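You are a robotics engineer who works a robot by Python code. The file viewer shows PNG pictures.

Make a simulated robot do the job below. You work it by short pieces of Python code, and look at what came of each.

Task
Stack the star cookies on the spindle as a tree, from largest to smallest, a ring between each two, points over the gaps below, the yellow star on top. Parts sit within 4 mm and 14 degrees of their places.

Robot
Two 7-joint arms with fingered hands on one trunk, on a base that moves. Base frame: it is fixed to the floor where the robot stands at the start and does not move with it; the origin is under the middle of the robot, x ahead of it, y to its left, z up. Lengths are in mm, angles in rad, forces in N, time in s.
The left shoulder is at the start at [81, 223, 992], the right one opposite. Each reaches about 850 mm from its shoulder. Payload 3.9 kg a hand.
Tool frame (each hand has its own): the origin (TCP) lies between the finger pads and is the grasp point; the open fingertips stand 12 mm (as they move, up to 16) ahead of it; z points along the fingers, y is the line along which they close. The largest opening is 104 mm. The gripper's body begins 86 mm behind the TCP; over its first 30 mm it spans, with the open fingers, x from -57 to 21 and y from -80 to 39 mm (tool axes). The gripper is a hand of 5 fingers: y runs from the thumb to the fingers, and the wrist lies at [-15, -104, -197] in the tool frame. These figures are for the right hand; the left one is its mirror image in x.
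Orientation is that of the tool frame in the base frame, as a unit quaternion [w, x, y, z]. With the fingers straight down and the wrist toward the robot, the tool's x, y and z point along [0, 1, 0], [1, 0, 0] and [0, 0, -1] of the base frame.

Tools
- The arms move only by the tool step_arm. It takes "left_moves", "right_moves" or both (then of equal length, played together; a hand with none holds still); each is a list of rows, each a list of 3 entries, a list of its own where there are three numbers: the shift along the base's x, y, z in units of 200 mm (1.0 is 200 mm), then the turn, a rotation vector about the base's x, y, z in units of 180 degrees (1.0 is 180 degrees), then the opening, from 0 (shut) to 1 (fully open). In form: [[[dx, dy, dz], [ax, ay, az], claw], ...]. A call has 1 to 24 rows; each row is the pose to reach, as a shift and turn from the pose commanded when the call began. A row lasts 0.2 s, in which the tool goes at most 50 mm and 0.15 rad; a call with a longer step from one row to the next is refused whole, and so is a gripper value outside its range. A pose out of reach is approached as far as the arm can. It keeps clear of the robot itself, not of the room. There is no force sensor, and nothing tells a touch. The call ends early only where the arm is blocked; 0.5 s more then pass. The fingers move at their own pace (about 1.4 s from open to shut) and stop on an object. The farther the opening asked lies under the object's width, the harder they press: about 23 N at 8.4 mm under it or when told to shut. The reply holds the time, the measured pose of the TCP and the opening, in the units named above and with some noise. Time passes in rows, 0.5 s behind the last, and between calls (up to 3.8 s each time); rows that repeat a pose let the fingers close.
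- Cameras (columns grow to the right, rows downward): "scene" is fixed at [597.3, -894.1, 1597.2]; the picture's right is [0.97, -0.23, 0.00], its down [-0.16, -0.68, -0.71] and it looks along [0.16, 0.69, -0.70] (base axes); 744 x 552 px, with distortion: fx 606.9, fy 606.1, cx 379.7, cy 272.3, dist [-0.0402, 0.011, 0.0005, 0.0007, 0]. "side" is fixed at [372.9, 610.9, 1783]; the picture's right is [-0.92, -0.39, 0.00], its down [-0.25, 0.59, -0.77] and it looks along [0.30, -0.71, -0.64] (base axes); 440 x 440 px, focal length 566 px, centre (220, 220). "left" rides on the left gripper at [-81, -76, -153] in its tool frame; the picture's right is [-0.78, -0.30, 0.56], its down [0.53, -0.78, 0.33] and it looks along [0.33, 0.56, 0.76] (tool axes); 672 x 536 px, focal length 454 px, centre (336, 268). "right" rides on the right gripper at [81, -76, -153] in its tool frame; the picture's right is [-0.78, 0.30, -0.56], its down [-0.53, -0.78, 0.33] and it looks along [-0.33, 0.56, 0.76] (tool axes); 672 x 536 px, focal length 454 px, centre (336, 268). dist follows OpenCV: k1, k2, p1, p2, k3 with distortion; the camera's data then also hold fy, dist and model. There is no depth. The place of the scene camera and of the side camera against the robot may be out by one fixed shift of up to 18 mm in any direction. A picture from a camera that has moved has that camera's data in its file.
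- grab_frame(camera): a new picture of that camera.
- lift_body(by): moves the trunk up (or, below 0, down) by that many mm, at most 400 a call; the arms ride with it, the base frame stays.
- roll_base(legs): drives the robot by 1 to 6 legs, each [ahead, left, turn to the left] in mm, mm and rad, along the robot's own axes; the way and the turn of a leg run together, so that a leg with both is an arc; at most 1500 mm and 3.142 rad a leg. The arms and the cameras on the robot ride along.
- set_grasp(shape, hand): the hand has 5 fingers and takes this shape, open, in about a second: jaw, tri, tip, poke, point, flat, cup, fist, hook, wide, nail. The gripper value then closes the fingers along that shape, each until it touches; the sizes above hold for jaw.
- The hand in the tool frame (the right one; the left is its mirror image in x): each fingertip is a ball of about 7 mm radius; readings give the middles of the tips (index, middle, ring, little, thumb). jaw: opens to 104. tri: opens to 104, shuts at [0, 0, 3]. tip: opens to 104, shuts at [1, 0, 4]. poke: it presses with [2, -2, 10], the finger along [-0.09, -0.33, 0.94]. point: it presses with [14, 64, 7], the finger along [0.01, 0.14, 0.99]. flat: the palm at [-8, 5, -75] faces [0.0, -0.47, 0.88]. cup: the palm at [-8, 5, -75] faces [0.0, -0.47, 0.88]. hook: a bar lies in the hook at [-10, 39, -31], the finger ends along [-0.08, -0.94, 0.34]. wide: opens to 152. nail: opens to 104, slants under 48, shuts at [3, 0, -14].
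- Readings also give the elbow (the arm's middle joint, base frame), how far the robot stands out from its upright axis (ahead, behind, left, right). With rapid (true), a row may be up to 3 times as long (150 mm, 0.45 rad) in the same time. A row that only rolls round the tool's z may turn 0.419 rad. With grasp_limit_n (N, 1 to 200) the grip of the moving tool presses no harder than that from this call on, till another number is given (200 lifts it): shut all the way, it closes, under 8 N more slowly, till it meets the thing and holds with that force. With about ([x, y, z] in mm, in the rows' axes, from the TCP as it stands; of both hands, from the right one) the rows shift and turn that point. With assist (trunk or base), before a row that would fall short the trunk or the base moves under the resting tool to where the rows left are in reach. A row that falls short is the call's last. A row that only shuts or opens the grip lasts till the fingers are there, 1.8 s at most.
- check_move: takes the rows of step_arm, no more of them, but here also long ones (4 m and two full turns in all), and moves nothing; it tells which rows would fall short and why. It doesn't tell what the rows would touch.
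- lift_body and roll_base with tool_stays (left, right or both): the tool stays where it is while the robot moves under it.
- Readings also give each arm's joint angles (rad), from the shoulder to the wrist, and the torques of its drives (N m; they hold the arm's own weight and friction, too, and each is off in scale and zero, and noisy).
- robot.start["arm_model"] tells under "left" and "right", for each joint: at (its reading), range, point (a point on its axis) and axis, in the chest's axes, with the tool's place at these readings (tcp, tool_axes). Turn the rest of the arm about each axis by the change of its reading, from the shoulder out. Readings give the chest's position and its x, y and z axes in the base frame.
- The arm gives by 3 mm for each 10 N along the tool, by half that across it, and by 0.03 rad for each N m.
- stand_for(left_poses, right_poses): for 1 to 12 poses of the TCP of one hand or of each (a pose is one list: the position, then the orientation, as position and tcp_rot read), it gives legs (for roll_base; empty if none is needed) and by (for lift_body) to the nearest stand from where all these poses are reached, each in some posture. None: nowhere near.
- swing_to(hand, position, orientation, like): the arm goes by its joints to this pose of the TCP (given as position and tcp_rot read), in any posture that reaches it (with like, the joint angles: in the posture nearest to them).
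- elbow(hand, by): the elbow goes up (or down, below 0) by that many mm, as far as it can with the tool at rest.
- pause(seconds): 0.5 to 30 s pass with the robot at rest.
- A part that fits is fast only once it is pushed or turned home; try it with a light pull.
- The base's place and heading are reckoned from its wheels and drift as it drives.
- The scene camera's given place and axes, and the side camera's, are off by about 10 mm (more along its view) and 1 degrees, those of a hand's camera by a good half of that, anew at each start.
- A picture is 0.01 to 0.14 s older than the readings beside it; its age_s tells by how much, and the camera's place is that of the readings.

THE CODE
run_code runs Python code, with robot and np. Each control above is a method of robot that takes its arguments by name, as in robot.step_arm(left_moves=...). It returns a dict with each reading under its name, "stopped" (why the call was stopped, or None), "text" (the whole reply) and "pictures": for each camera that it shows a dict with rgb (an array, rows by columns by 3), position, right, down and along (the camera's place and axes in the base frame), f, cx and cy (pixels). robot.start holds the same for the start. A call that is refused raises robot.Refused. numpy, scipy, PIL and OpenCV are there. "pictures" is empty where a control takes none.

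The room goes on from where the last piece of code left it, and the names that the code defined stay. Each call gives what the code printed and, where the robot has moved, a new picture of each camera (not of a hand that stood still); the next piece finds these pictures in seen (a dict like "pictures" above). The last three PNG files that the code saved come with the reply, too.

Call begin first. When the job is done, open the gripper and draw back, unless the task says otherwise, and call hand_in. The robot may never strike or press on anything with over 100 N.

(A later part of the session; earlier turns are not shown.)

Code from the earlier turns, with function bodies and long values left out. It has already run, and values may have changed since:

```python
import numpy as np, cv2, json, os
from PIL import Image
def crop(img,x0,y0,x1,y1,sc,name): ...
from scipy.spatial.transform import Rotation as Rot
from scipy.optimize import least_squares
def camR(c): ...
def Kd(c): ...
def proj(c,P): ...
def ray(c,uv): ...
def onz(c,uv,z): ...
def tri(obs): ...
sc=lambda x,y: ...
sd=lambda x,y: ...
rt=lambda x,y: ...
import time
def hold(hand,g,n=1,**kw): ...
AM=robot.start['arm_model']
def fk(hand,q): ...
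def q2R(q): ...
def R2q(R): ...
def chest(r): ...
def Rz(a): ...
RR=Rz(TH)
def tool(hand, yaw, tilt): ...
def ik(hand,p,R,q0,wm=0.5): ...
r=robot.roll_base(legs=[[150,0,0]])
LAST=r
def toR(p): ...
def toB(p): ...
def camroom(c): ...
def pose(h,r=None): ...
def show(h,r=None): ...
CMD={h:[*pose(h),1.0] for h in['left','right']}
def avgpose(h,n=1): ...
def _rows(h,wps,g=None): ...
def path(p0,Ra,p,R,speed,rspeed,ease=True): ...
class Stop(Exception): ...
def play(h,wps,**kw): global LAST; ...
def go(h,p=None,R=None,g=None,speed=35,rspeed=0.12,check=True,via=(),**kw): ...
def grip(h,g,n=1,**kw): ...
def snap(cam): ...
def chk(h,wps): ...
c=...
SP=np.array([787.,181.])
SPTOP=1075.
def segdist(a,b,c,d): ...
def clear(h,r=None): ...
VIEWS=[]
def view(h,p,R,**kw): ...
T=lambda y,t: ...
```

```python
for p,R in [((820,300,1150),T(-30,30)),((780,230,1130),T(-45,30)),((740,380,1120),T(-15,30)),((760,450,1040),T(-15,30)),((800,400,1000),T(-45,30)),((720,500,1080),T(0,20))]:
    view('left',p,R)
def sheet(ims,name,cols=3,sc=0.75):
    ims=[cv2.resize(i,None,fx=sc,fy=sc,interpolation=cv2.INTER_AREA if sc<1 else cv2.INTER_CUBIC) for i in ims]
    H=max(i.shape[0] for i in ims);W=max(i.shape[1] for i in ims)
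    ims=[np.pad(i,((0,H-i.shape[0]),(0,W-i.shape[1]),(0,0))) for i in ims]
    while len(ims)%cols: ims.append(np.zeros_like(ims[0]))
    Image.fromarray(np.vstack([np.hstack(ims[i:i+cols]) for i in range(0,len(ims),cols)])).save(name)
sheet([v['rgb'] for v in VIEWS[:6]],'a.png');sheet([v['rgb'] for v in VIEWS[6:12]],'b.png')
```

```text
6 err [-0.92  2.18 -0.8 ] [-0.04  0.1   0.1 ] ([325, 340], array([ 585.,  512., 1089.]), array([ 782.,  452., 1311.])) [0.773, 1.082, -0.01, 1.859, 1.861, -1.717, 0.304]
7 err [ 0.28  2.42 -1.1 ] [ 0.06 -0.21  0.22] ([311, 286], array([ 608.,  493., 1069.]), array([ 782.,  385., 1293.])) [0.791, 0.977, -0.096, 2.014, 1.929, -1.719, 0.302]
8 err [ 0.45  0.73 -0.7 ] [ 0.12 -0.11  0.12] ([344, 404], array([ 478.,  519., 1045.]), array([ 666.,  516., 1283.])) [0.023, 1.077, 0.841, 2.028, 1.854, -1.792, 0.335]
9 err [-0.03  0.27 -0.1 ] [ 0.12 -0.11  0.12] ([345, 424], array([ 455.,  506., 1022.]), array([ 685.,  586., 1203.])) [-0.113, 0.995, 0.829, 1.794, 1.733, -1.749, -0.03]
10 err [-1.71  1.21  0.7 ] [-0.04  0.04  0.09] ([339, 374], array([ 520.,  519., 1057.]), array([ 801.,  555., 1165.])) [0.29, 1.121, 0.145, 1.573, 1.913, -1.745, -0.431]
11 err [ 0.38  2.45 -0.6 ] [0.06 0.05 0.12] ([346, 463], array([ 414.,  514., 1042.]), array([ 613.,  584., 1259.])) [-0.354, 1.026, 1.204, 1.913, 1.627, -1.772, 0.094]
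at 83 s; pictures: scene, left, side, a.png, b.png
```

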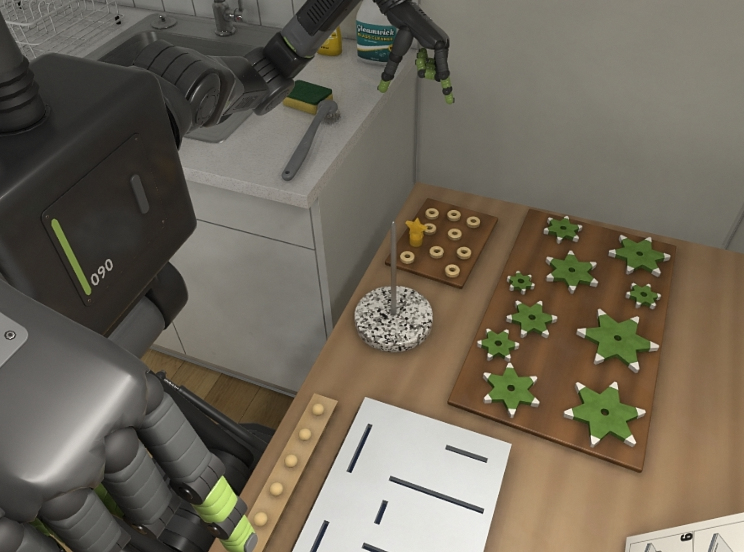

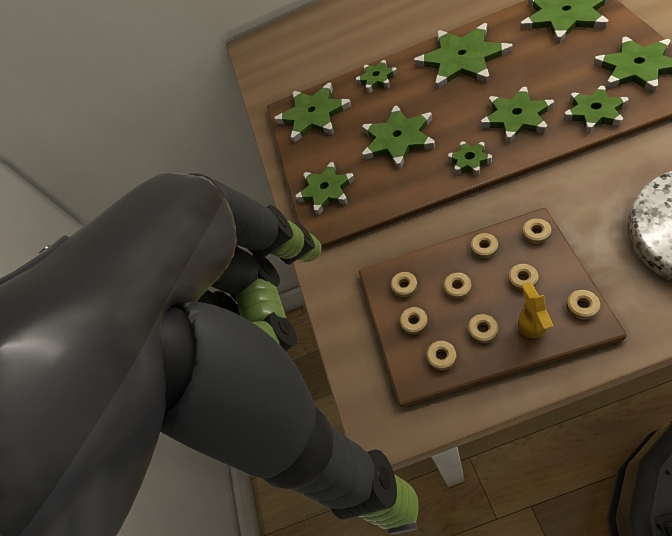

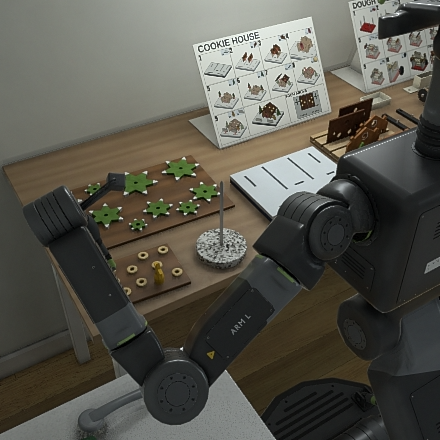

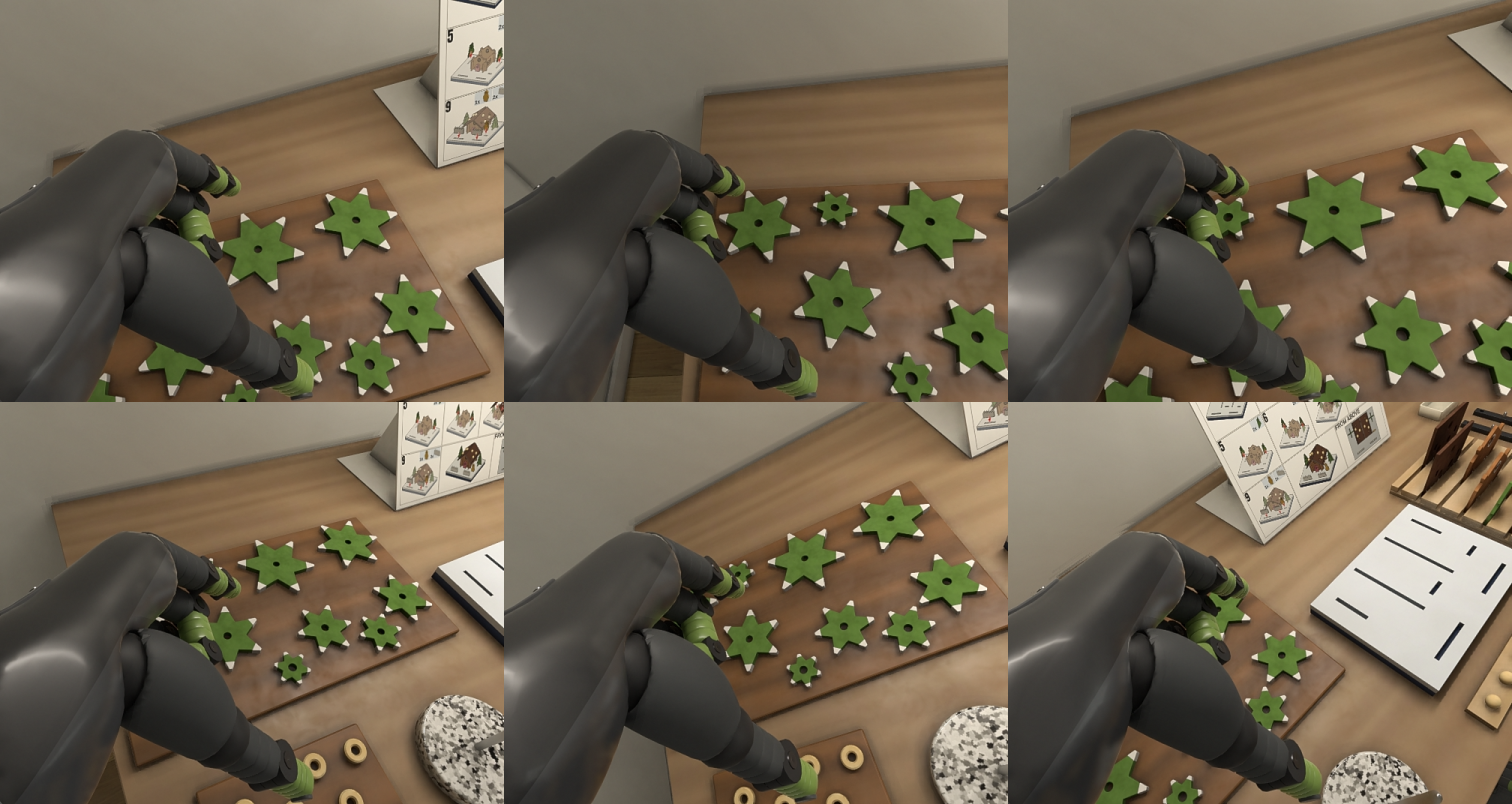

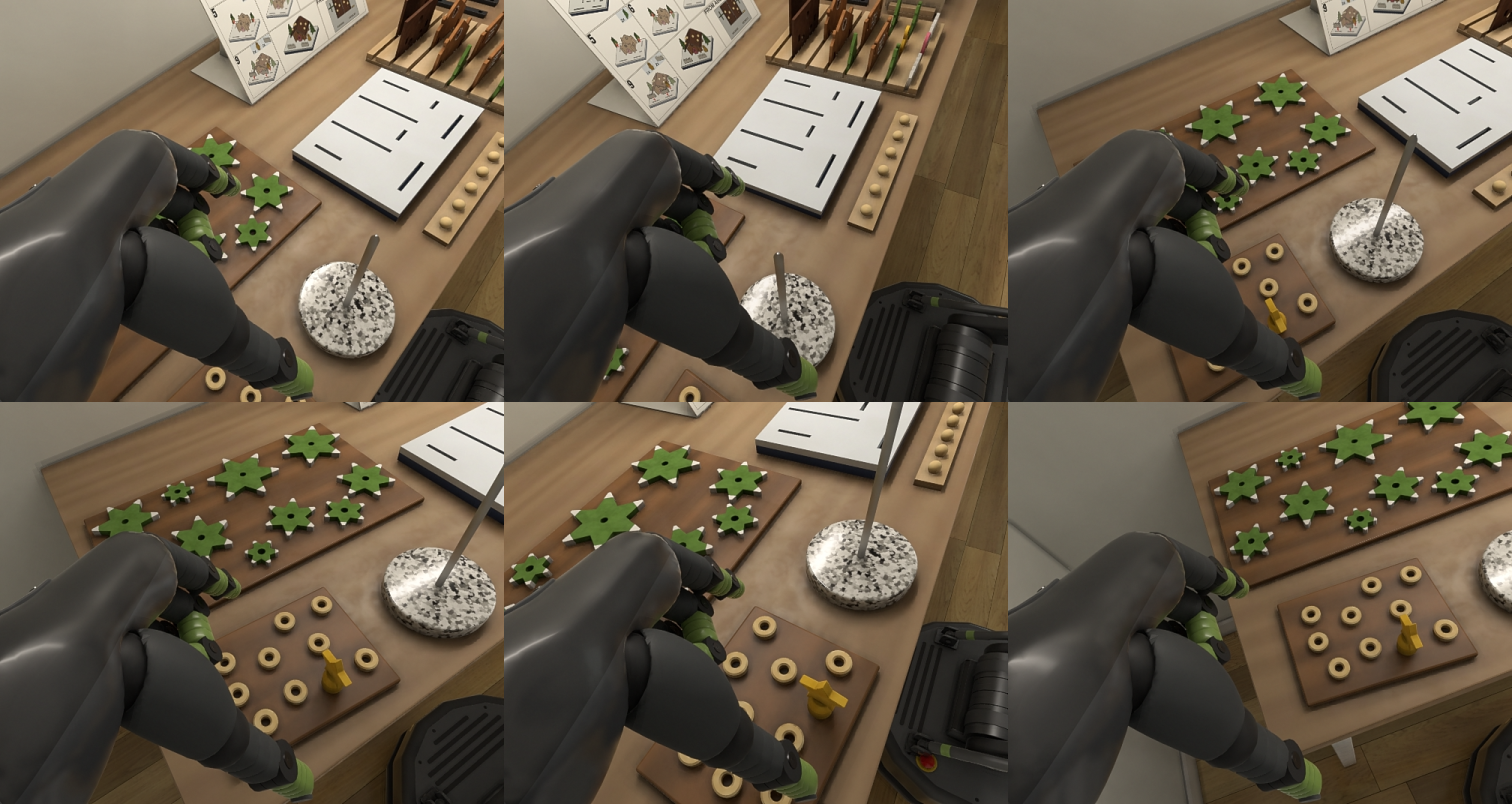

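```python
r=robot.elbow(hand='left',by=120); LAST=r; show('left')
from scipy import ndimage as ndi
def greenness(img):
    f=img.astype(float); return f[...,1]-np.maximum(f[...,0],f[...,2])
def holes(img,minA=8):
    f=img.astype(float); G=f[...,1]
    gm=(greenness(img)>10)&(G>45)
    lab,n=ndi.label(~gm); out=[]
    for i,sl in enumerate(ndi.find_objects(lab)):
        m=lab[sl]==i+1; a=m.sum()
        if a<minA or a>2500: continue
        y0,y1,x0,x1=sl[0].start-4,sl[0].stop+4,sl[1].start-4,sl[1].stop+4
        if y0<0 or x0<0 or y1>img.shape[0] or x1>img.shape[1]: continue
        M=lab[y0:y1,x0:x1]==i+1
        d2=ndi.binary_dilation(M,iterations=2); d4=ndi.binary_dilation(M,iterations=4)
        ring=d4&~d2
        if gm[y0:y1,x0:x1][ring].mean()<0.97: continue
        g=G[y0:y1,x0:x1]; out_g=np.median(g[ring]); in_g=np.median(g[M])
        if in_g>out_g*0.75: continue
        w=np.clip((0.85*out_g-g)/(0.85*out_g-max(in_g,0.5*out_g)),0,1)*d2
        w[ndi.binary_erosion(M,iterations=2)]=1
        yy,xx=np.mgrid[y0:y1,x0:x1]
        out.append(((w*xx).sum()/w.sum(),(w*yy).sum()/w.sum(),w.sum()))
    return np.array(out).reshape(-1,3)
ST0={'A':(1117,239),'B':(1113,105),'C':(1133,440),'D':(986,103),'E':(1034,360),'F':(991,239),'G':(1003,465),'H':(954,174),'I':(1148,342),'J':(959,309)}
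names=list(ST0)
def assoc(c,ST,z=885,tol=25):
    o=[]
    for x,y,a in holes(c['rgb']):
        P=onz(c,(x,y),z)[0]
        d=[np.hypot(*(P[:2]-np.array(ST[n][:2]))) for n in names]
        k=int(np.argmin(d))
        if d[k]<tol:o.append((k,x,y,a))
    return o
OBS=[(i,)+o for i,c in enumerate(VIEWS) for o in assoc(c,ST0)]
print(len(OBS))
def corr(c,x):
    # x: mount offset in camera axes (t, rotvec)
    Rc=camR(c); d=dict(c)
    U,_,Vt=np.linalg.svd(Rc); Rc=U@Vt
    d['position']=c['position']+Rc.T@x[:3]
    Rn=Rot.from_rotvec(x[3:6]).as_matrix()@Rc
    d['right'],d['down'],d['along']=Rn
    return d
def pj(c,P):
    if 'dist' in c: return proj(c,P)
    X=(np.atleast_2d(P)-c['position'])@camR(c).T
    return X[:,:2]/X[:,2:]*c['f']+[c['cx'],c['cy']]
def res(x):
    P=x[6:].reshape(-1,3); cs=[corr(c,x[:6]) for c in VIEWS]
    return np.concatenate([pj(cs[i],P[k])[0]-(u,v) for i,k,u,v,a in OBS])
x0=np.r_[np.zeros(6),np.array([list(ST0[n])+[885] for n in names]).ravel()]
o=least_squares(res,x0,loss='soft_l1',f_scale=0.5,x_scale='jac')
print(o.x[:3],np.degrees(o.x[3:6]),'rms',np.sqrt(np.mean(res(o.x)**2)))
print(o.x[6:].reshape(-1,3))
e=res(o.x).reshape(-1,2)
for i in range(len(VIEWS)):
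    m=[j for j,ob in enumerate(OBS) if ob[0]==i]
    if m: print(i,len(m),e[m].mean(0),e[m].std(0))
cov=np.linalg.inv(o.jac.T@o.jac)*np.mean(e**2); print(np.sqrt(np.diag(cov))[:9]*[1,1,1,57,57,57,1,1,1])
```

```text
left p [ 720.86  502.29 1079.7 ] yaw -0.0 tilt 20.0 ypitch 0.1 w 102.2 el [ 348.  524. 1141.] q [-1.126, 1.098, 1.583, 1.911, 1.885, -1.372, 0.019] t 86.1 None
28
[-2.15  1.92 -0.7 ] [-0.1  -0.25 -0.16] rms 0.4767189621033424
[[1115.77  261.79  876.81]
 [1865.63  169.57  593.98]
 [1130.87  459.82  878.94]
 [ 986.61  121.94  873.96]
 [1029.76  382.88  878.44]
 [ 988.15  259.5   877.17]
 [ 812.95  481.12 1073.45]
 [ 952.45  192.8   874.19]
 [1219.31  367.24  764.08]
 [ 956.46  330.18  878.64]]
0 3 [-0.05  0.58] [0.07 0.2 ]
1 4 [ 0.06 -0.42] [0.1  0.44]
2 3 [-0.12  0.29] [0.1  0.53]
3 1 [ 0.59 -0.15] [0. 0.]
4 6 [0.12 0.09] [0.16 0.37]
5 2 [-0.2  -1.77] [0.02 0.24]
6 2 [0.08 0.25] [0.02 0.  ]
8 2 [-0.03 -0.19] [0.11 0.32]
9 2 [-0.16 -0.22] [0.1  0.01]
11 3 [-0.04  0.28] [0.08 0.2 ]
Traceback (most recent call last):
  File "code13", line 61, in <module>
    cov=np.linalg.inv(o.jac.T@o.jac)*np.mean(e**2); print(np.sqrt(np.diag(cov))[:9]*[1,1,1,57,57,57,1,1,1])
        ~~~~~~~~~~~~~^^^^^^^^^^^^^^^
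numpy.linalg.LinAlgError: Singular matrix
at 86 s; pictures: scene, side
```

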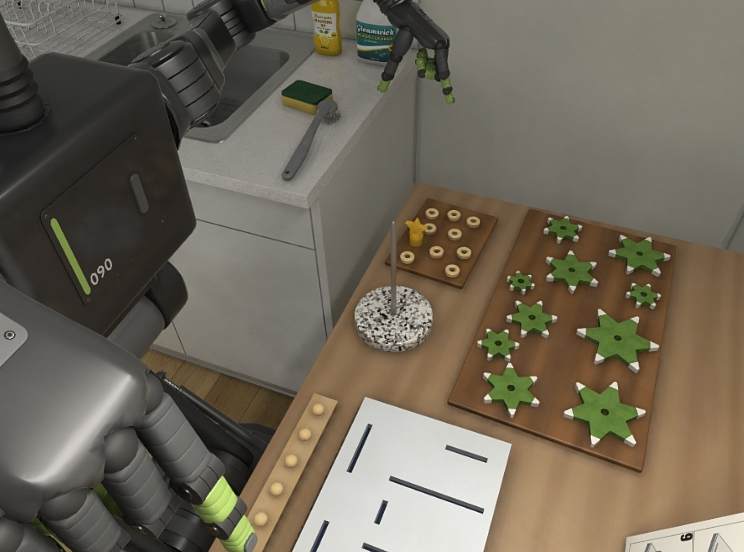

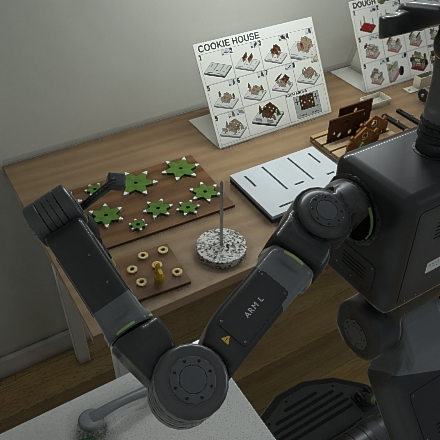

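```python
ST1={n:(ST0[n][0]-2,ST0[n][1]+21) for n in names}
OBS=[(i,)+o for i,c in enumerate(VIEWS) for o in assoc(c,ST1,877,20)]
print(len(OBS),np.bincount([o[1] for o in OBS]))
def res(x,pri=True):
    P=x[6:].reshape(-1,3); cs=[corr(c,x[:6]) for c in VIEWS]
    e=np.concatenate([pj(cs[i],P[k])[0]-(u,v) for i,k,u,v,a in OBS])
    return np.r_[e,(P[:,2]-P[:,2].mean())*0.3] if pri else e
x0=np.r_[np.zeros(6),np.array([list(ST1[n])+[877] for n in names]).ravel()]
o=least_squares(res,x0,loss='soft_l1',f_scale=0.5,x_scale='jac')
print(o.x[:3],np.degrees(o.x[3:6]),'rms',np.sqrt(np.mean(res(o.x,False)**2)))
print(o.x[6:].reshape(-1,3))
e=res(o.x,False).reshape(-1,2)
for i in range(len(VIEWS)):
    m=[j for j,ob in enumerate(OBS) if ob[0]==i]
    if m: print(i,len(m),e[m].mean(0),e[m].std(0))
cov=np.linalg.inv(o.jac.T@o.jac)*np.mean(e**2); print(np.sqrt(np.diag(cov))[:9]*[1,1,1,57,57,57,1,1,1])
XL=o.x[:6].copy()
crop(VIEWS[2]['rgb'],340,130,672,536,3,'a.png')
crop(VIEWS[10]['rgb'],260,0,560,536,2,'b.png')
crop(VIEWS[9]['rgb'],290,240,530,440,5,'c.png')
```

```text
61 [9 8 3 9 5 7 1 9 5 5]
[ 0.13  1.86 -0.09] [-0.13 -0.1  -0.22] rms 0.4710698206438259
[[1115.44  260.83  876.5 ]
 [1111.58  126.58  876.47]
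 [1131.8   458.62  878.01]
 [ 985.28  122.45  876.47]
 [1030.28  381.63  877.63]
 [ 988.34  258.5   876.64]
 [1002.28  481.23  876.96]
 [ 951.33  192.71  876.56]
 [1145.52  364.6   877.02]
 [ 956.97  328.86  877.52]]
0 4 [0.19 1.57] [0.13 0.54]
1 6 [ 0.17 -0.44] [0.07 0.32]
2 4 [-0.54  0.47] [0.13 0.39]
3 7 [ 0.16 -0.19] [0.09 0.13]
4 7 [ 0.23 -0.09] [0.1  0.31]
5 2 [-0.53 -1.3 ] [0.   0.21]
6 2 [-0.19  0.12] [0.01 0.01]
8 5 [-0.21 -0.57] [0.08 0.12]
9 9 [-0.24 -0.11] [0.11 0.09]
10 5 [0.31 0.06] [0.13 0.15]
11 10 [-0.01  0.38] [0.1  0.16]
[1.03 1.   0.73 0.07 0.07 0.05 0.8  0.81 0.94]
at 86 s; pictures: a.png, b.png, c.png
```

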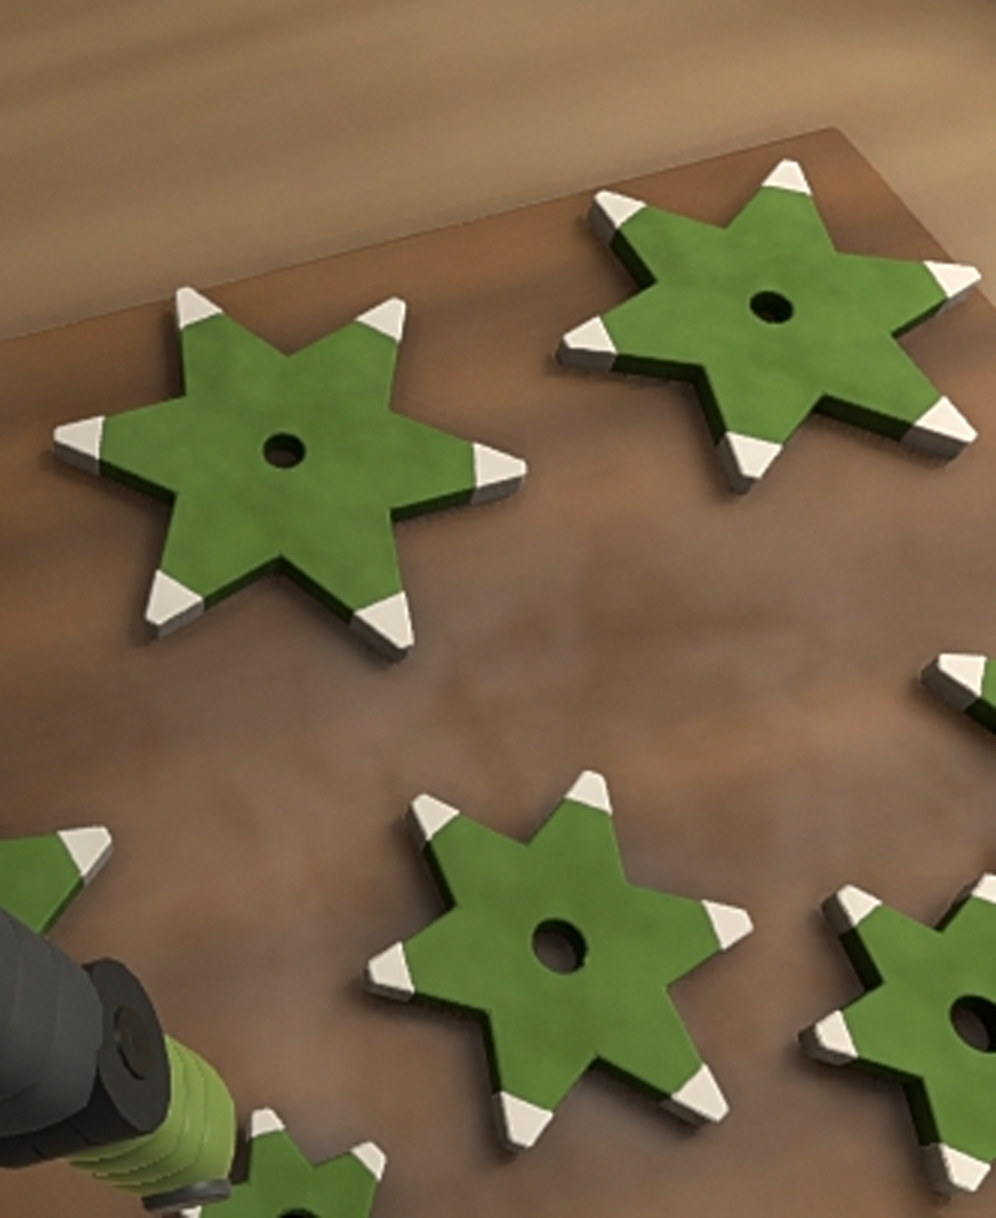

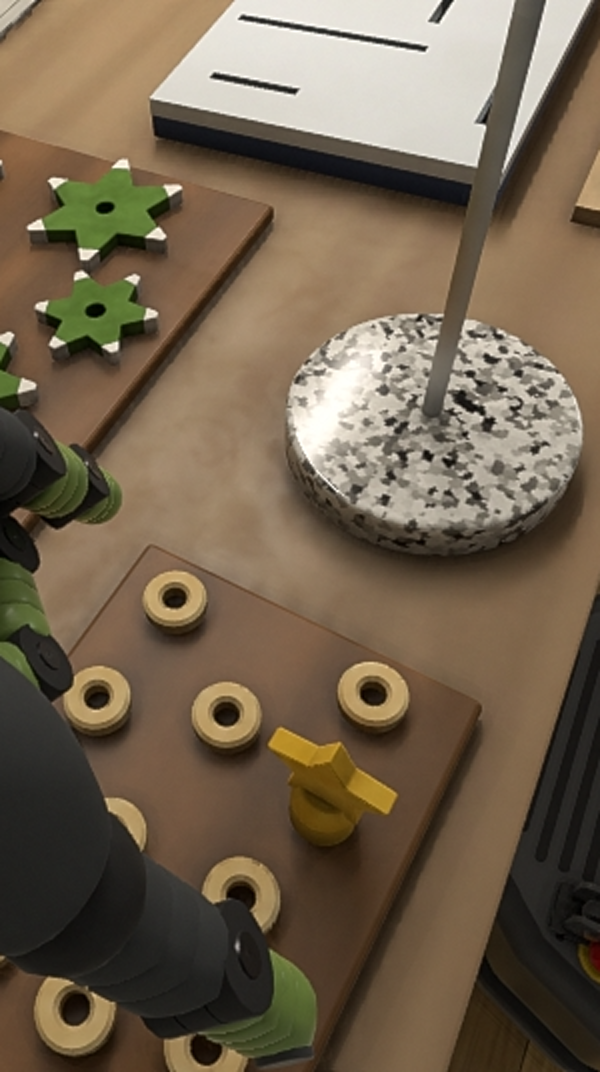

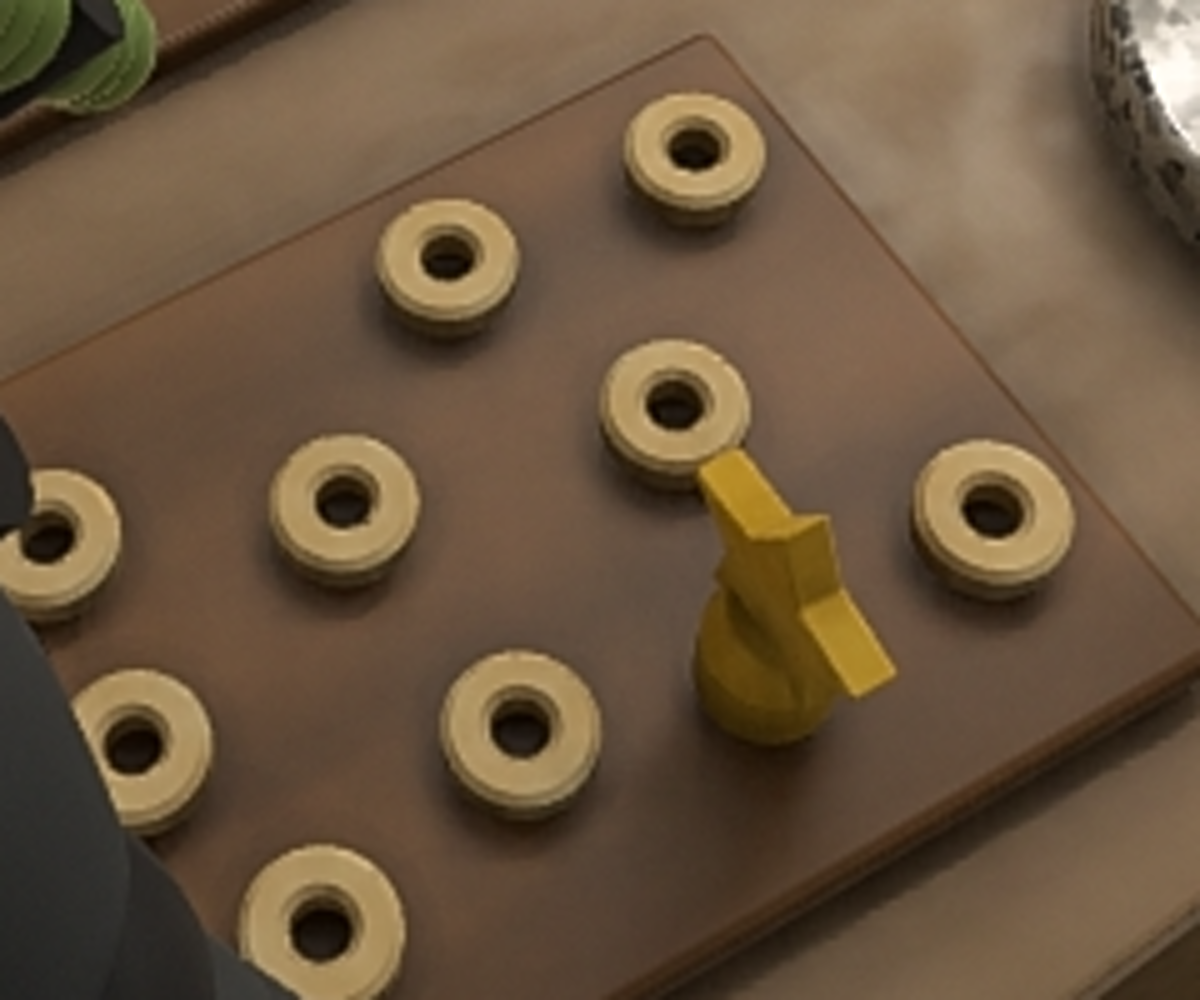

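```python
def whites(img,amin=4,amax=1500,frac=0.8):
    f=img.astype(float); mn=f.min(2); sat=f.max(2)-mn
    m=(mn>135)&(sat<45)
    lab,n=ndi.label(m); out=[]
    for i,sl in enumerate(ndi.find_objects(lab)):
        y0,y1,x0,x1=sl[0].start-2,sl[0].stop+2,sl[1].start-2,sl[1].stop+2
        if y0<0 or x0<0 or y1>img.shape[0] or x1>img.shape[1]: continue
        M=lab[y0:y1,x0:x1]==i+1
        if M.sum()<amin or M.sum()>amax: continue
        g=mn[y0:y1,x0:x1]; top=np.percentile(g[M],75)
        w=np.clip((g-0.62*top)/(0.25*top),0,1)*ndi.binary_dilation(M)
        yy,xx=np.mgrid[y0:y1,x0:x1]
        out.append(((w*xx).sum()/w.sum(),(w*yy).sum()/w.sum(),w.sum()))
    return np.array(out).reshape(-1,3)
# mask of the hand in the left camera (open tip shape): low variance over views and dark
stack=np.array([v['rgb'].astype(float) for v in VIEWS])
dark=np.median((stack.max(3)-stack.min(3)),0)<14
HM=ndi.binary_opening((np.percentile(stack.mean(3),70,axis=0)<105)&(np.percentile(stack.max(3)-stack.min(3),80,axis=0)<22),iterations=2)
HM|=np.percentile(stack[...,1]-np.maximum(stack[...,0],stack[...,2]),30,axis=0)>8
HM=ndi.binary_dilation(ndi.binary_fill_holes(HM),iterations=12)
Pst=o.x[6:].reshape(-1,3)
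W=[]
for i,c in enumerate(VIEWS):
    cc=corr(c,XL)
    for x,y,a in whites(c['rgb']):
        if HM[int(y),int(x)]: continue
        P=onz(cc,(x,y),877)[0]; W.append((i,x,y,a,P[0],P[1]))
W=np.array(W)
RG={'A':56,'B':52,'C':48,'D':40,'E':43,'F':35,'G':31,'H':28,'I':23,'J':19}
STAR={};TOBS=[]
for k,n in enumerate(names):
    d=W[:,4:6]-Pst[k,:2]; rr=np.hypot(*d.T); an=np.arctan2(d[:,1],d[:,0])
    m=np.abs(rr-RG[n])<7
    r0=np.median(rr[m]); m=np.abs(rr-r0)<2.5
    ph=np.angle(np.exp(6j*an[m]).sum())/6
    kk=np.round((an-ph)/(np.pi/3)); m&=np.abs(an-ph-kk*np.pi/3)*r0<2.5
    print(n,m.sum(),'r %.2f sd %.2f'%(r0,rr[m].std()),'phi %.1f'%np.degrees(ph))
    STAR[n]=[*Pst[k,:2],r0,ph]
    TOBS+=[(int(W[j,0]),k,kk[j],W[j,1],W[j,2]) for j in np.where(m)[0]]
TOBS=np.array(TOBS); HO=np.array(OBS)
nV=len(VIEWS)
def unpack(x): return x[:6],x[6],x[7:47].reshape(10,4),x[47:].reshape(-1,6)
def res2(x,parts=False):
    xm,z,St,dv=unpack(x); e=[]
    for i,c in enumerate(VIEWS):
        cc=corr(corr(c,xm),dv[i])
        t=TOBS[TOBS[:,0]==i]
        if len(t):
            s_=St[t[:,1].astype(int)]; a=s_[:,3]+t[:,2]*np.pi/3
            P=np.c_[s_[:,0]+s_[:,2]*np.cos(a),s_[:,1]+s_[:,2]*np.sin(a),np.full(len(a),z)]
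            e.append((pj(cc,P)-t[:,3:5]).ravel()/0.35)
        t=HO[HO[:,0]==i]
        if len(t):
            s_=St[t[:,1].astype(int)]
            e.append((pj(cc,np.c_[s_[:,:2],np.full(len(t),z)])-t[:,2:4]).ravel()/0.2)
    e=np.concatenate(e)
    if parts: return e
    return np.r_[e,(dv/[.4,.4,.4,.001,.001,.001]).ravel()]
x0=np.r_[XL,877,np.array([STAR[n] for n in names]).ravel(),np.zeros(6*nV)]
o2=least_squares(res2,x0,loss='soft_l1',f_scale=1.5,x_scale='jac',max_nfev=25)
xm,z,St,dv=unpack(o2.x)
print(xm[:3],np.degrees(xm[3:]),z,np.sqrt(np.mean(res2(o2.x,True)**2)))
print(np.c_[St[:,:3],np.degrees(St[:,3])]); print(dv*[1,1,1,57.3,57.3,57.3])
cov=np.linalg.inv(o2.jac.T@o2.jac); print(np.sqrt(np.diag(cov))[:9]*[1,1,1,57,57,57,1,1,1])
```

```text
A 50 r 51.09 sd 0.62 phi 4.1
B 49 r 47.71 sd 0.79 phi 20.3
C 15 r 44.61 sd 1.16 phi 13.1
D 53 r 37.36 sd 0.67 phi -15.5
E 32 r 40.76 sd 0.81 phi -20.0
F 45 r 33.80 sd 0.50 phi 19.0
G 8 r 30.39 sd 0.44 phi 26.5
H 54 r 26.91 sd 0.57 phi 15.6
I 30 r 23.50 sd 0.46 phi 14.4
J 37 r 20.05 sd 0.57 phi -5.6
[-1.97  1.08 -0.44] [-0.12 -0.23 -0.18] 878.0023461655725 0.2882216959026092
[[1115.44  261.87   51.03    4.07]
 [1111.41  127.84   47.59   20.41]
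 [1133.25  459.35   44.24   13.11]
 [ 985.75  123.28   37.3   -15.41]
 [1031.34  382.23   40.72  -19.92]
 [ 988.91  259.46   33.83   19.  ]
 [1002.21  482.18   30.39   26.75]
 [ 951.86  193.49   26.94   15.84]
 [1145.72  365.38   23.45   14.31]
 [ 957.97  329.47   19.99   -5.27]]
[[-0.01  0.56 -0.58  0.13  0.01  0.06]
 [ 0.48 -0.24  0.59 -0.03 -0.02  0.01]
 [-0.07  0.42 -0.09  0.01 -0.   -0.07]
 [ 0.08 -0.13  0.09 -0.01 -0.03 -0.02]
 [ 0.16  0.08  0.41  0.03 -0.    0.08]
 [-0.26 -0.41  0.25 -0.06  0.02 -0.06]
 [-0.13  0.12  0.04  0.03  0.02  0.  ]
 [ 0.   -0.43  0.17 -0.09 -0.01 -0.02]
 [-0.13 -0.17 -0.51 -0.04  0.03  0.04]
 [-0.3   0.18 -0.41 -0.01 -0.01  0.01]
 [ 0.26 -0.03 -0.31  0.03 -0.01  0.  ]
 [-0.    0.11  0.25  0.05  0.01 -0.02]]
[0.65 1.25 1.35 0.04 0.06 0.07 1.72 0.93 0.76]
at 86 s; pictures: none, as the robot has not moved
```

```python
XL=xm.copy(); ZT=z
for k,n in enumerate(names): STAR[n]=St[k].copy()
CV=[corr(corr(c,XL),dv[i]) for i,c in enumerate(VIEWS)]
def cr(x0,y0,sc): return lambda x,y:(x0+(x+.5)/sc-.5,y0+(y+.5)/sc-.5)
f=cr(340,130,3);c=CV[2]
for n,pp in [('A',[(289,356),(392,411),(393,510),(281,556),(175,491),(185,396)]),('A',[(186,289),(400,301),(525,468),(407,645),(152,620),(56,435)]),('F',[(528,843),(626,882),(668,987),(597,1056),(486,1010),(453,906)]),('F',[(590,772),(750,923),(722,1114),(523,1144),(369,972),(419,798)])]:
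    P=onz(c,[f(*p) for p in pp],ZT)[:,:2]-STAR[n][:2]; print(n,np.hypot(*P.T),np.degrees(np.arctan2(P[:,1],P[:,0])))
def sample(img,uv):
    return ndi.map_coordinates(img,[uv[...,1],uv[...,0]],order=1,mode='nearest')
def draw(c,polys,box,sc,name=None,cols=None):
    x0,y0,x1,y1=[int(b) for b in box]; x0=max(x0,0);y0=max(y0,0)
    im=cv2.resize(c['rgb'][y0:y1,x0:x1],None,fx=sc,fy=sc,interpolation=cv2.INTER_CUBIC).copy()
    for j,P in enumerate(polys):
        uv=(pj(c,P)-[x0,y0]+.5)*sc-.5
        col=(cols[j] if cols else (255,0,255))
        if len(uv)==1: cv2.drawMarker(im,tuple(np.round(uv[0]).astype(int)),col,cv2.MARKER_CROSS,10,1)
        else: cv2.polylines(im,[np.round(uv*16).astype(np.int32)],False,col,1,cv2.LINE_AA,4)
    if name: Image.fromarray(im).save(name)
    return im
def circ(p,r,n=48):
    a=np.linspace(0,2*np.pi,n+1); return np.c_[p[0]+r*np.cos(a),p[1]+r*np.sin(a),np.full(n+1,p[2])]
crop(VIEWS[10]['rgb'],180,40,380,200,6,'a.png')
sheet([VIEWS[6]['rgb'][290:440,430:540],VIEWS[7]['rgb'][310:460,320:430],VIEWS[8]['rgb'][165:315,470:580]],'b.png',3,4.5)
```

```text
A [29.45 30.06 30.37 30.18 29.91 29.49] [ -26.77  -87.91 -145.46  154.5    92.98   34.76]
A [57.38 57.86 57.92 58.13 57.85 57.77] [   3.19  -56.06 -116.05 -175.9   124.05   64.58]
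F [20.53 19.98 20.49 20.43 20.41 20.97] [ -12.57  -70.36 -130.89  169.29  107.74   49.81]
F [37.92 37.88 37.89 37.99 38.36 37.85] [ -39.61 -102.14 -160.95  140.01   79.     18.62]
at 86 s; pictures: a.png, b.png
```

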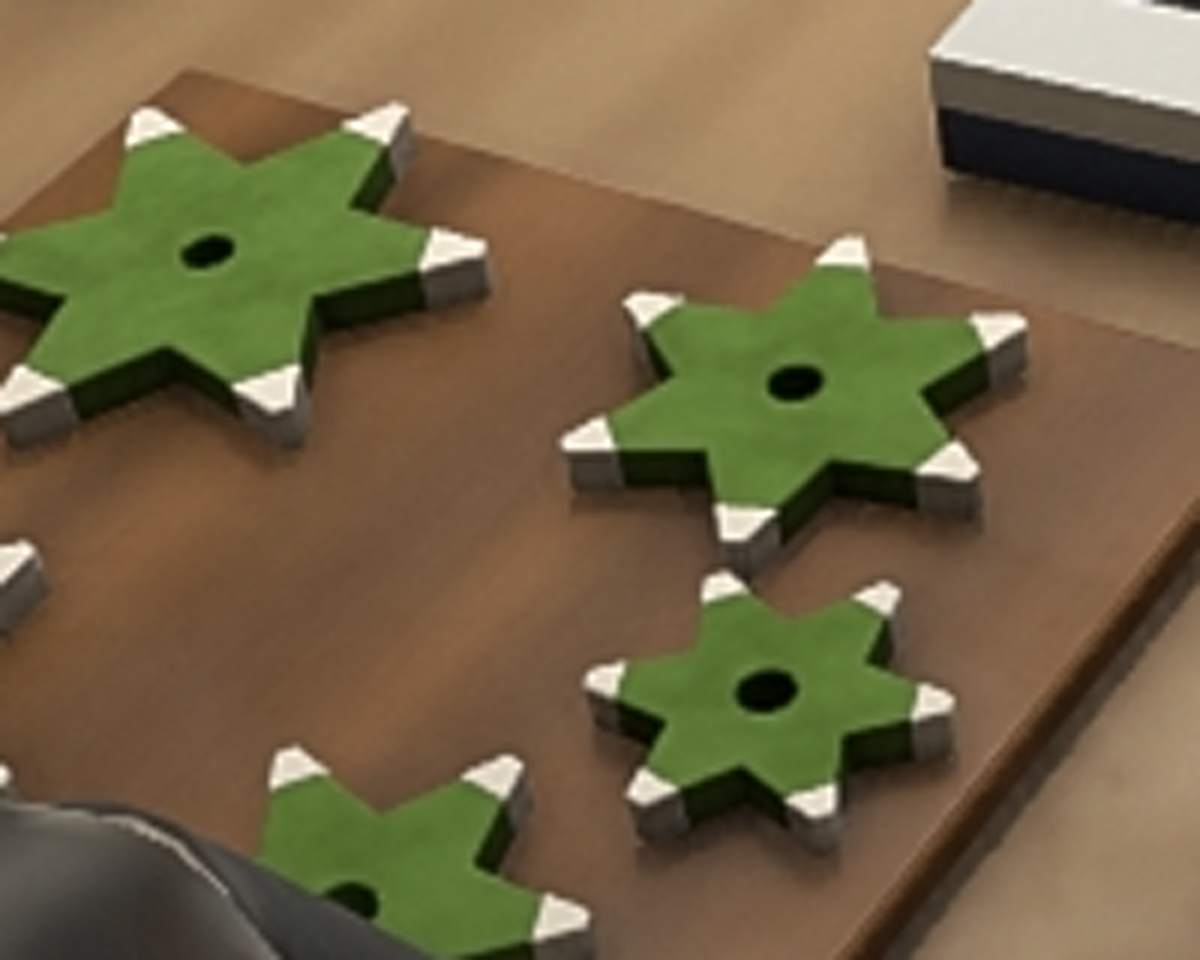

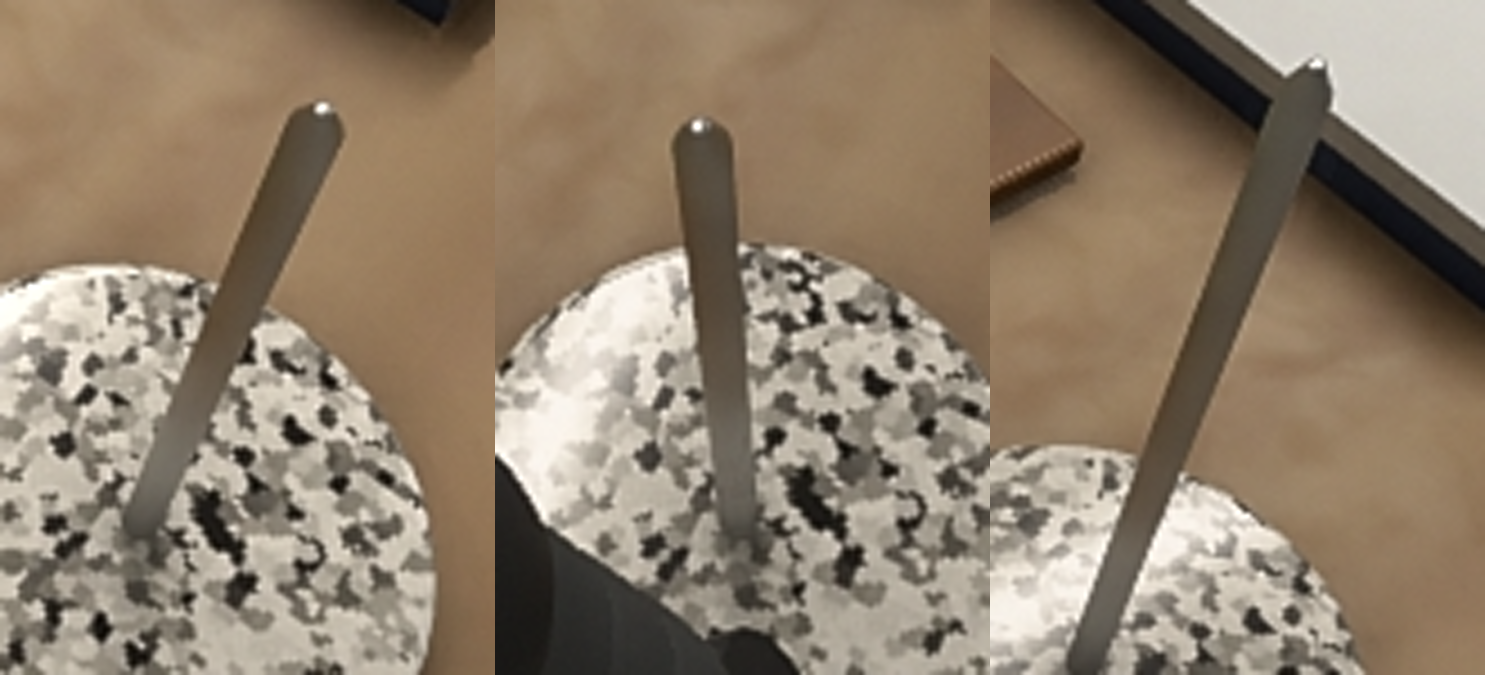

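```python
f6=cr(430,290,4.5);f7=cr(320,310,4.5);f8=cr(470,165,4.5)
print('tip',tri([(CV[6],f6(323,106)),(CV[7],f7(701-495,124)),(CV[8],f8(1319-990,61))]))
f10=cr(260,0,2)
print('foot',tri([(CV[6],f6(140,524)),(CV[7],f7(738-495,525)),(CV[10],f10(433,409))]))
# thickness: vertical edge pairs in view 10
f=cr(180,40,6);c=CV[10]
def vh(c,top,bot,z):
    P=onz(c,top,z)[0]; o_=least_squares(lambda h:pj(c,P-[0,0,h[0]])[0]-bot,[8]); return o_.x[0],o_.fun
for t,b in [((616,450),(622,486)),((706,450),(708,484)),((833,463),(833,497)),((916,473),(917,509)),((421,271),(426,309)),((66,388),(75,422)),((842,738),(842,768)),((746,768),(746,800))]:
    print(vh(c,f(*t),np.array(f(*b)),ZT))
# rings: centres of top faces
f9=cr(290,240,5)
r9=[(695,143),(449,251),(675,400),(993,507),(344,499),(521,724),(134,738),(322,926),(47,532)]
r11=[(537,229),(484,243),(523,275),(583,303),(457,284),(483,327),(413,320),(441,354),(404,283)]
r10=[(175,595),(97,696),(226,712),(373,692),None,(241,892),None,None,None]
RING=[]
for a,b,c_ in zip(r9,r11,r10):
    ob=[(CV[9],f9(*a)),(CV[11],b)]+([(CV[10],f10(*c_))] if c_ else [])
    P,e=tri(ob); print(P,np.array(e).ravel()); RING.append(P)
RING=np.array(RING)
polys=[]
for P in RING: polys+=[circ(P,11),circ(P-[0,0,6.5],11),circ(P,4.5)]
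draw(CV[9],polys,(290,240,530,440),5,'a.png')
```

```text
tip (array([ 788.67,  194.72, 1063.59]), [array([0.4 , 0.35]), array([-0.43, -0.41]), array([-0.08,  0.1 ])])
foot (array([788.02, 196.51, 881.54]), [array([0.25, 0.3 ]), array([-0.03, -0.13]), array([-0.31, -0.09])])
(np.float64(7.441846323481189), array([ 0.34, -0.08]))
(np.float64(6.901238131870427), array([ 0.74, -0.14]))
(np.float64(6.88497244544671), array([ 0.82, -0.12]))
(np.float64(7.349348136239056), array([ 0.54, -0.06]))
(np.float64(7.715169659100178), array([ 0.87, -0.24]))
(np.float64(6.922179908927178), array([ 0.73, -0.31]))
(np.float64(6.175283444262371), array([ 0.79, -0.13]))
(np.float64(6.549200548995393), array([ 1.04, -0.21]))
[847.24 317.76 876.39] [ 0.19  0.69  0.13 -0.73 -0.17  0.18]
[852.75 366.92 880.15] [-0.34  0.66  0.01 -0.28  0.22 -0.59]
[809.92 352.36 877.06] [-0.15  0.52  0.16 -0.37  0.   -0.14]
[767.2  323.94 876.38] [-0.17  0.66  0.33 -0.57 -0.05  0.01]
[827.85 405.51 873.72] [-0.22  0.29  0.24 -0.23]
[781.1  404.23 874.51] [ 0.17  0.32  0.28 -0.38 -0.33  0.44]
[820.1  453.65 855.16] [-0.71  0.59  0.69 -0.39]
[773.88 445.95 872.06] [-0.27  0.23  0.27 -0.15]
[858.99 446.98 857.06] [-0.16  0.13  0.16 -0.09]
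at 86 s; pictures: a.png
```

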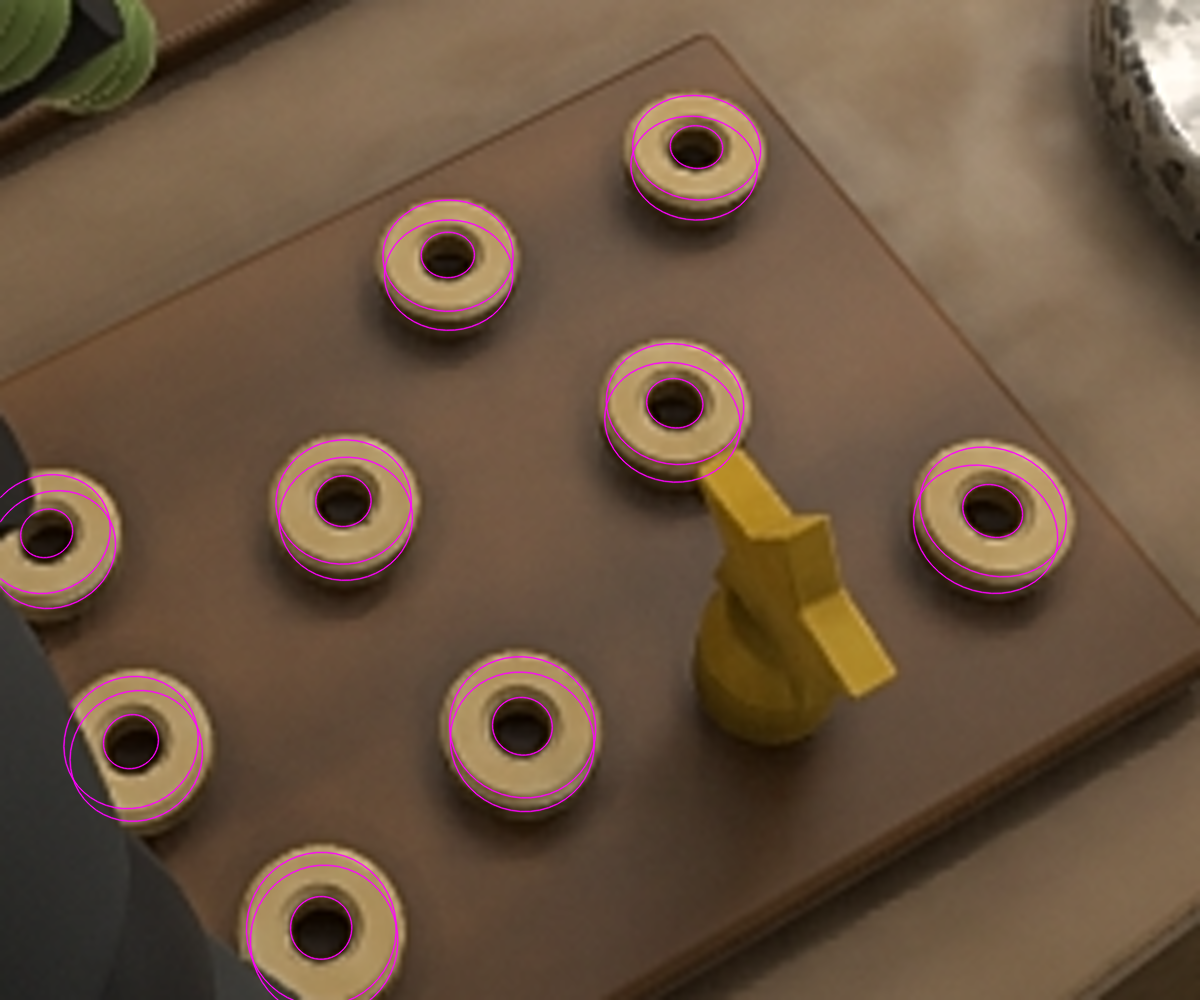

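```python
def ik_sw(hand,p,R,c,n=14,seed=0):
    rg=np.array(AM[hand]['range']);rs=np.random.RandomState(seed);out=[]
    for ez in np.arange(-240,140,40):
      for q0 in ([1.0,0.9,-0.4,1.5,1.3,-1.4,0.3],[-0.5,1.0,1.2,1.8,1.7,-1.5,0.0],[1.0,2.0,-1.5,1.6,1.8,-1.0,0.0]):
        def f(q):
            pp,Rm,pts=fk(hand,q)
            return np.r_[pp-(p-c),200*Rot.from_matrix(Rm@R.T).as_rotvec(),0.2*(pts[3][2]-ez)]
        o=least_squares(f,np.array(q0),bounds=(rg[:,0],rg[:,1]),max_nfev=30)
        if np.linalg.norm(o.fun[:6])<2 and abs(o.fun[6])<1:
            el=fk(hand,o.x)[2][3]+c
            if not any(np.linalg.norm(el-e[0])<15 for e in out):
                out.append((el,np.min(np.minimum(o.x-rg[:,0],rg[:,1]-o.x)),o.x))
    return out
t0=time.time()
for cz in [1190,1260]:
  c=np.array([429,-3,cz*1.])
  for nm,p,R in [('ring -15',(780,445,878),T(-15,30)),('ring -60',(780,445,878),T(-60,30)),('sp lo -45',(788,196,890),T(-45,30)),('sp hi -45',(788,196,1090),T(-45,30))]:
    print(cz,nm,' '.join(f'{np.round(e).astype(int)}m{m:.2f}' for e,m,q in ik_sw('left',np.array(p,float),R,c)))
print(time.time()-t0)
```

```text
1190 ring -15 [453 444 950]m0.38 [428 475 986]m0.00 [ 415  503 1030]m0.73 [ 412  522 1070]m0.59 [ 416  535 1110]m0.40 [ 427  544 1150]m0.12 [ 446  549 1190]m0.33 [ 473  547 1230]m0.00
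1190 ring -60 [ 536  499 1030]m0.16 [ 531  520 1070]m0.31 [ 535  532 1110]m0.45 [ 547  537 1150]m0.48 [ 567  534 1190]m0.24
1190 sp lo -45 [522 438 950]m0.52 [525 475 990]m0.52 [ 532  500 1030]m0.52 [ 542  517 1070]m0.52 [ 555  527 1110]m0.52 [ 570  530 1150]m0.52 [ 589  526 1190]m0.42 [ 610  514 1230]m0.03
1190 sp hi -45 [653 403 990]m0.02 [ 622  462 1030]m0.28 [ 601  495 1070]m0.44 [ 585  517 1110]m0.44 [ 573  529 1150]m0.44 [ 563  535 1190]m0.44 [ 555  535 1230]m0.44 [ 550  529 1270]m0.17
1260 ring -15 [ 438  443 1020]m0.56 [ 423  478 1060]m0.76 [ 421  504 1100]m0.75 [ 427  524 1140]m0.67 [ 442  538 1180]m0.58 [ 465  547 1220]m0.27
1260 ring -60 [ 548  468 1060]m0.14 [ 542  498 1100]m0.32 [ 548  516 1140]m0.47 [ 563  524 1180]m0.51 [ 589  523 1220]m0.20
1260 sp lo -45 [ 506  441 1020]m0.64 [ 518  476 1060]m0.64 [ 534  500 1100]m0.64 [ 554  514 1140]m0.64 [ 577  520 1180]m0.64 [ 604  517 1220]m0.57 [ 634  503 1260]m0.15
1260 sp hi -45 [ 606  397 1020]m0.09 [ 584  453 1060]m0.34 [ 572  488 1100]m0.42 [ 563  511 1140]m0.42 [ 558  526 1180]m0.42 [ 556  534 1220]m0.42 [ 556  537 1260]m0.42 [ 558  534 1300]m0.36 [ 562  525 1338]m0.00 [ 569  509 1380]m0.20
19.928996324539185
at 86 s; pictures: none, as the robot has not moved
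```

```python
go('left',(860,400,1080),T(-20,30)); show('left')
r=robot.lift_body(by=60); LAST=r; show('left');show('right'); print(toR(r['chest position']),r['chest axes'],r['trunk travel left (down, up)'])
for h in CMD: CMD[h][0]=CMD[h][0]+[0,0,60]
print(CMD['left'][0]-pose('left')[0],CMD['right'][0]-pose('right')[0])
go('left',(900,380,1000),T(-20,30)); show('left'); print(toR(LAST['chest position']))
```

```text
left p [ 860.7   400.64 1078.1 ] yaw -19.8 tilt 30.1 ypitch -0.1 w 102.1 el [ 499.  546. 1200.] q [-0.874, 1.621, 1.03, 1.614, 2.232, -1.171, -0.166] t 90.0 None
left p [ 861.03  401.59 1139.  ] yaw -19.8 tilt 30.1 ypitch -0.1 w 102.1 el [ 499.  544. 1293.] q [-0.393, 1.712, 0.426, 1.588, 2.361, -1.098, -0.246] t 91.3 None
right p [ 838.77 -304.64 1380.3 ] yaw -0.0 tilt 0.2 ypitch -0.0 w 97.8 el [ 481. -458. 1478.] q [-0.028, 2.314, 0.604, 1.735, 2.107, -1.292, 0.546] t 91.3 None
[ 419.43   -2.12 1250.9 ] [[0.8277, -0.5612, -0.0036], [0.5612, 0.8277, -0.0007], [0.0033, -0.0015, 1.0]] [-364.0, 27.0]
[-1.03 -1.59  1.  ] [ 1.58 -0.02  0.3 ]
left p [ 900.1   383.21 1000.  ] yaw -19.8 tilt 30.1 ypitch -0.1 w 102.1 el [ 569.  530. 1292.] q [-1.019, 1.899, 0.553, 1.475, 2.738, -0.738, -0.675] t 93.8 None
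[ 419.51   -2.06 1250.8 ]
at 94 s; pictures: scene, right, left, side
```

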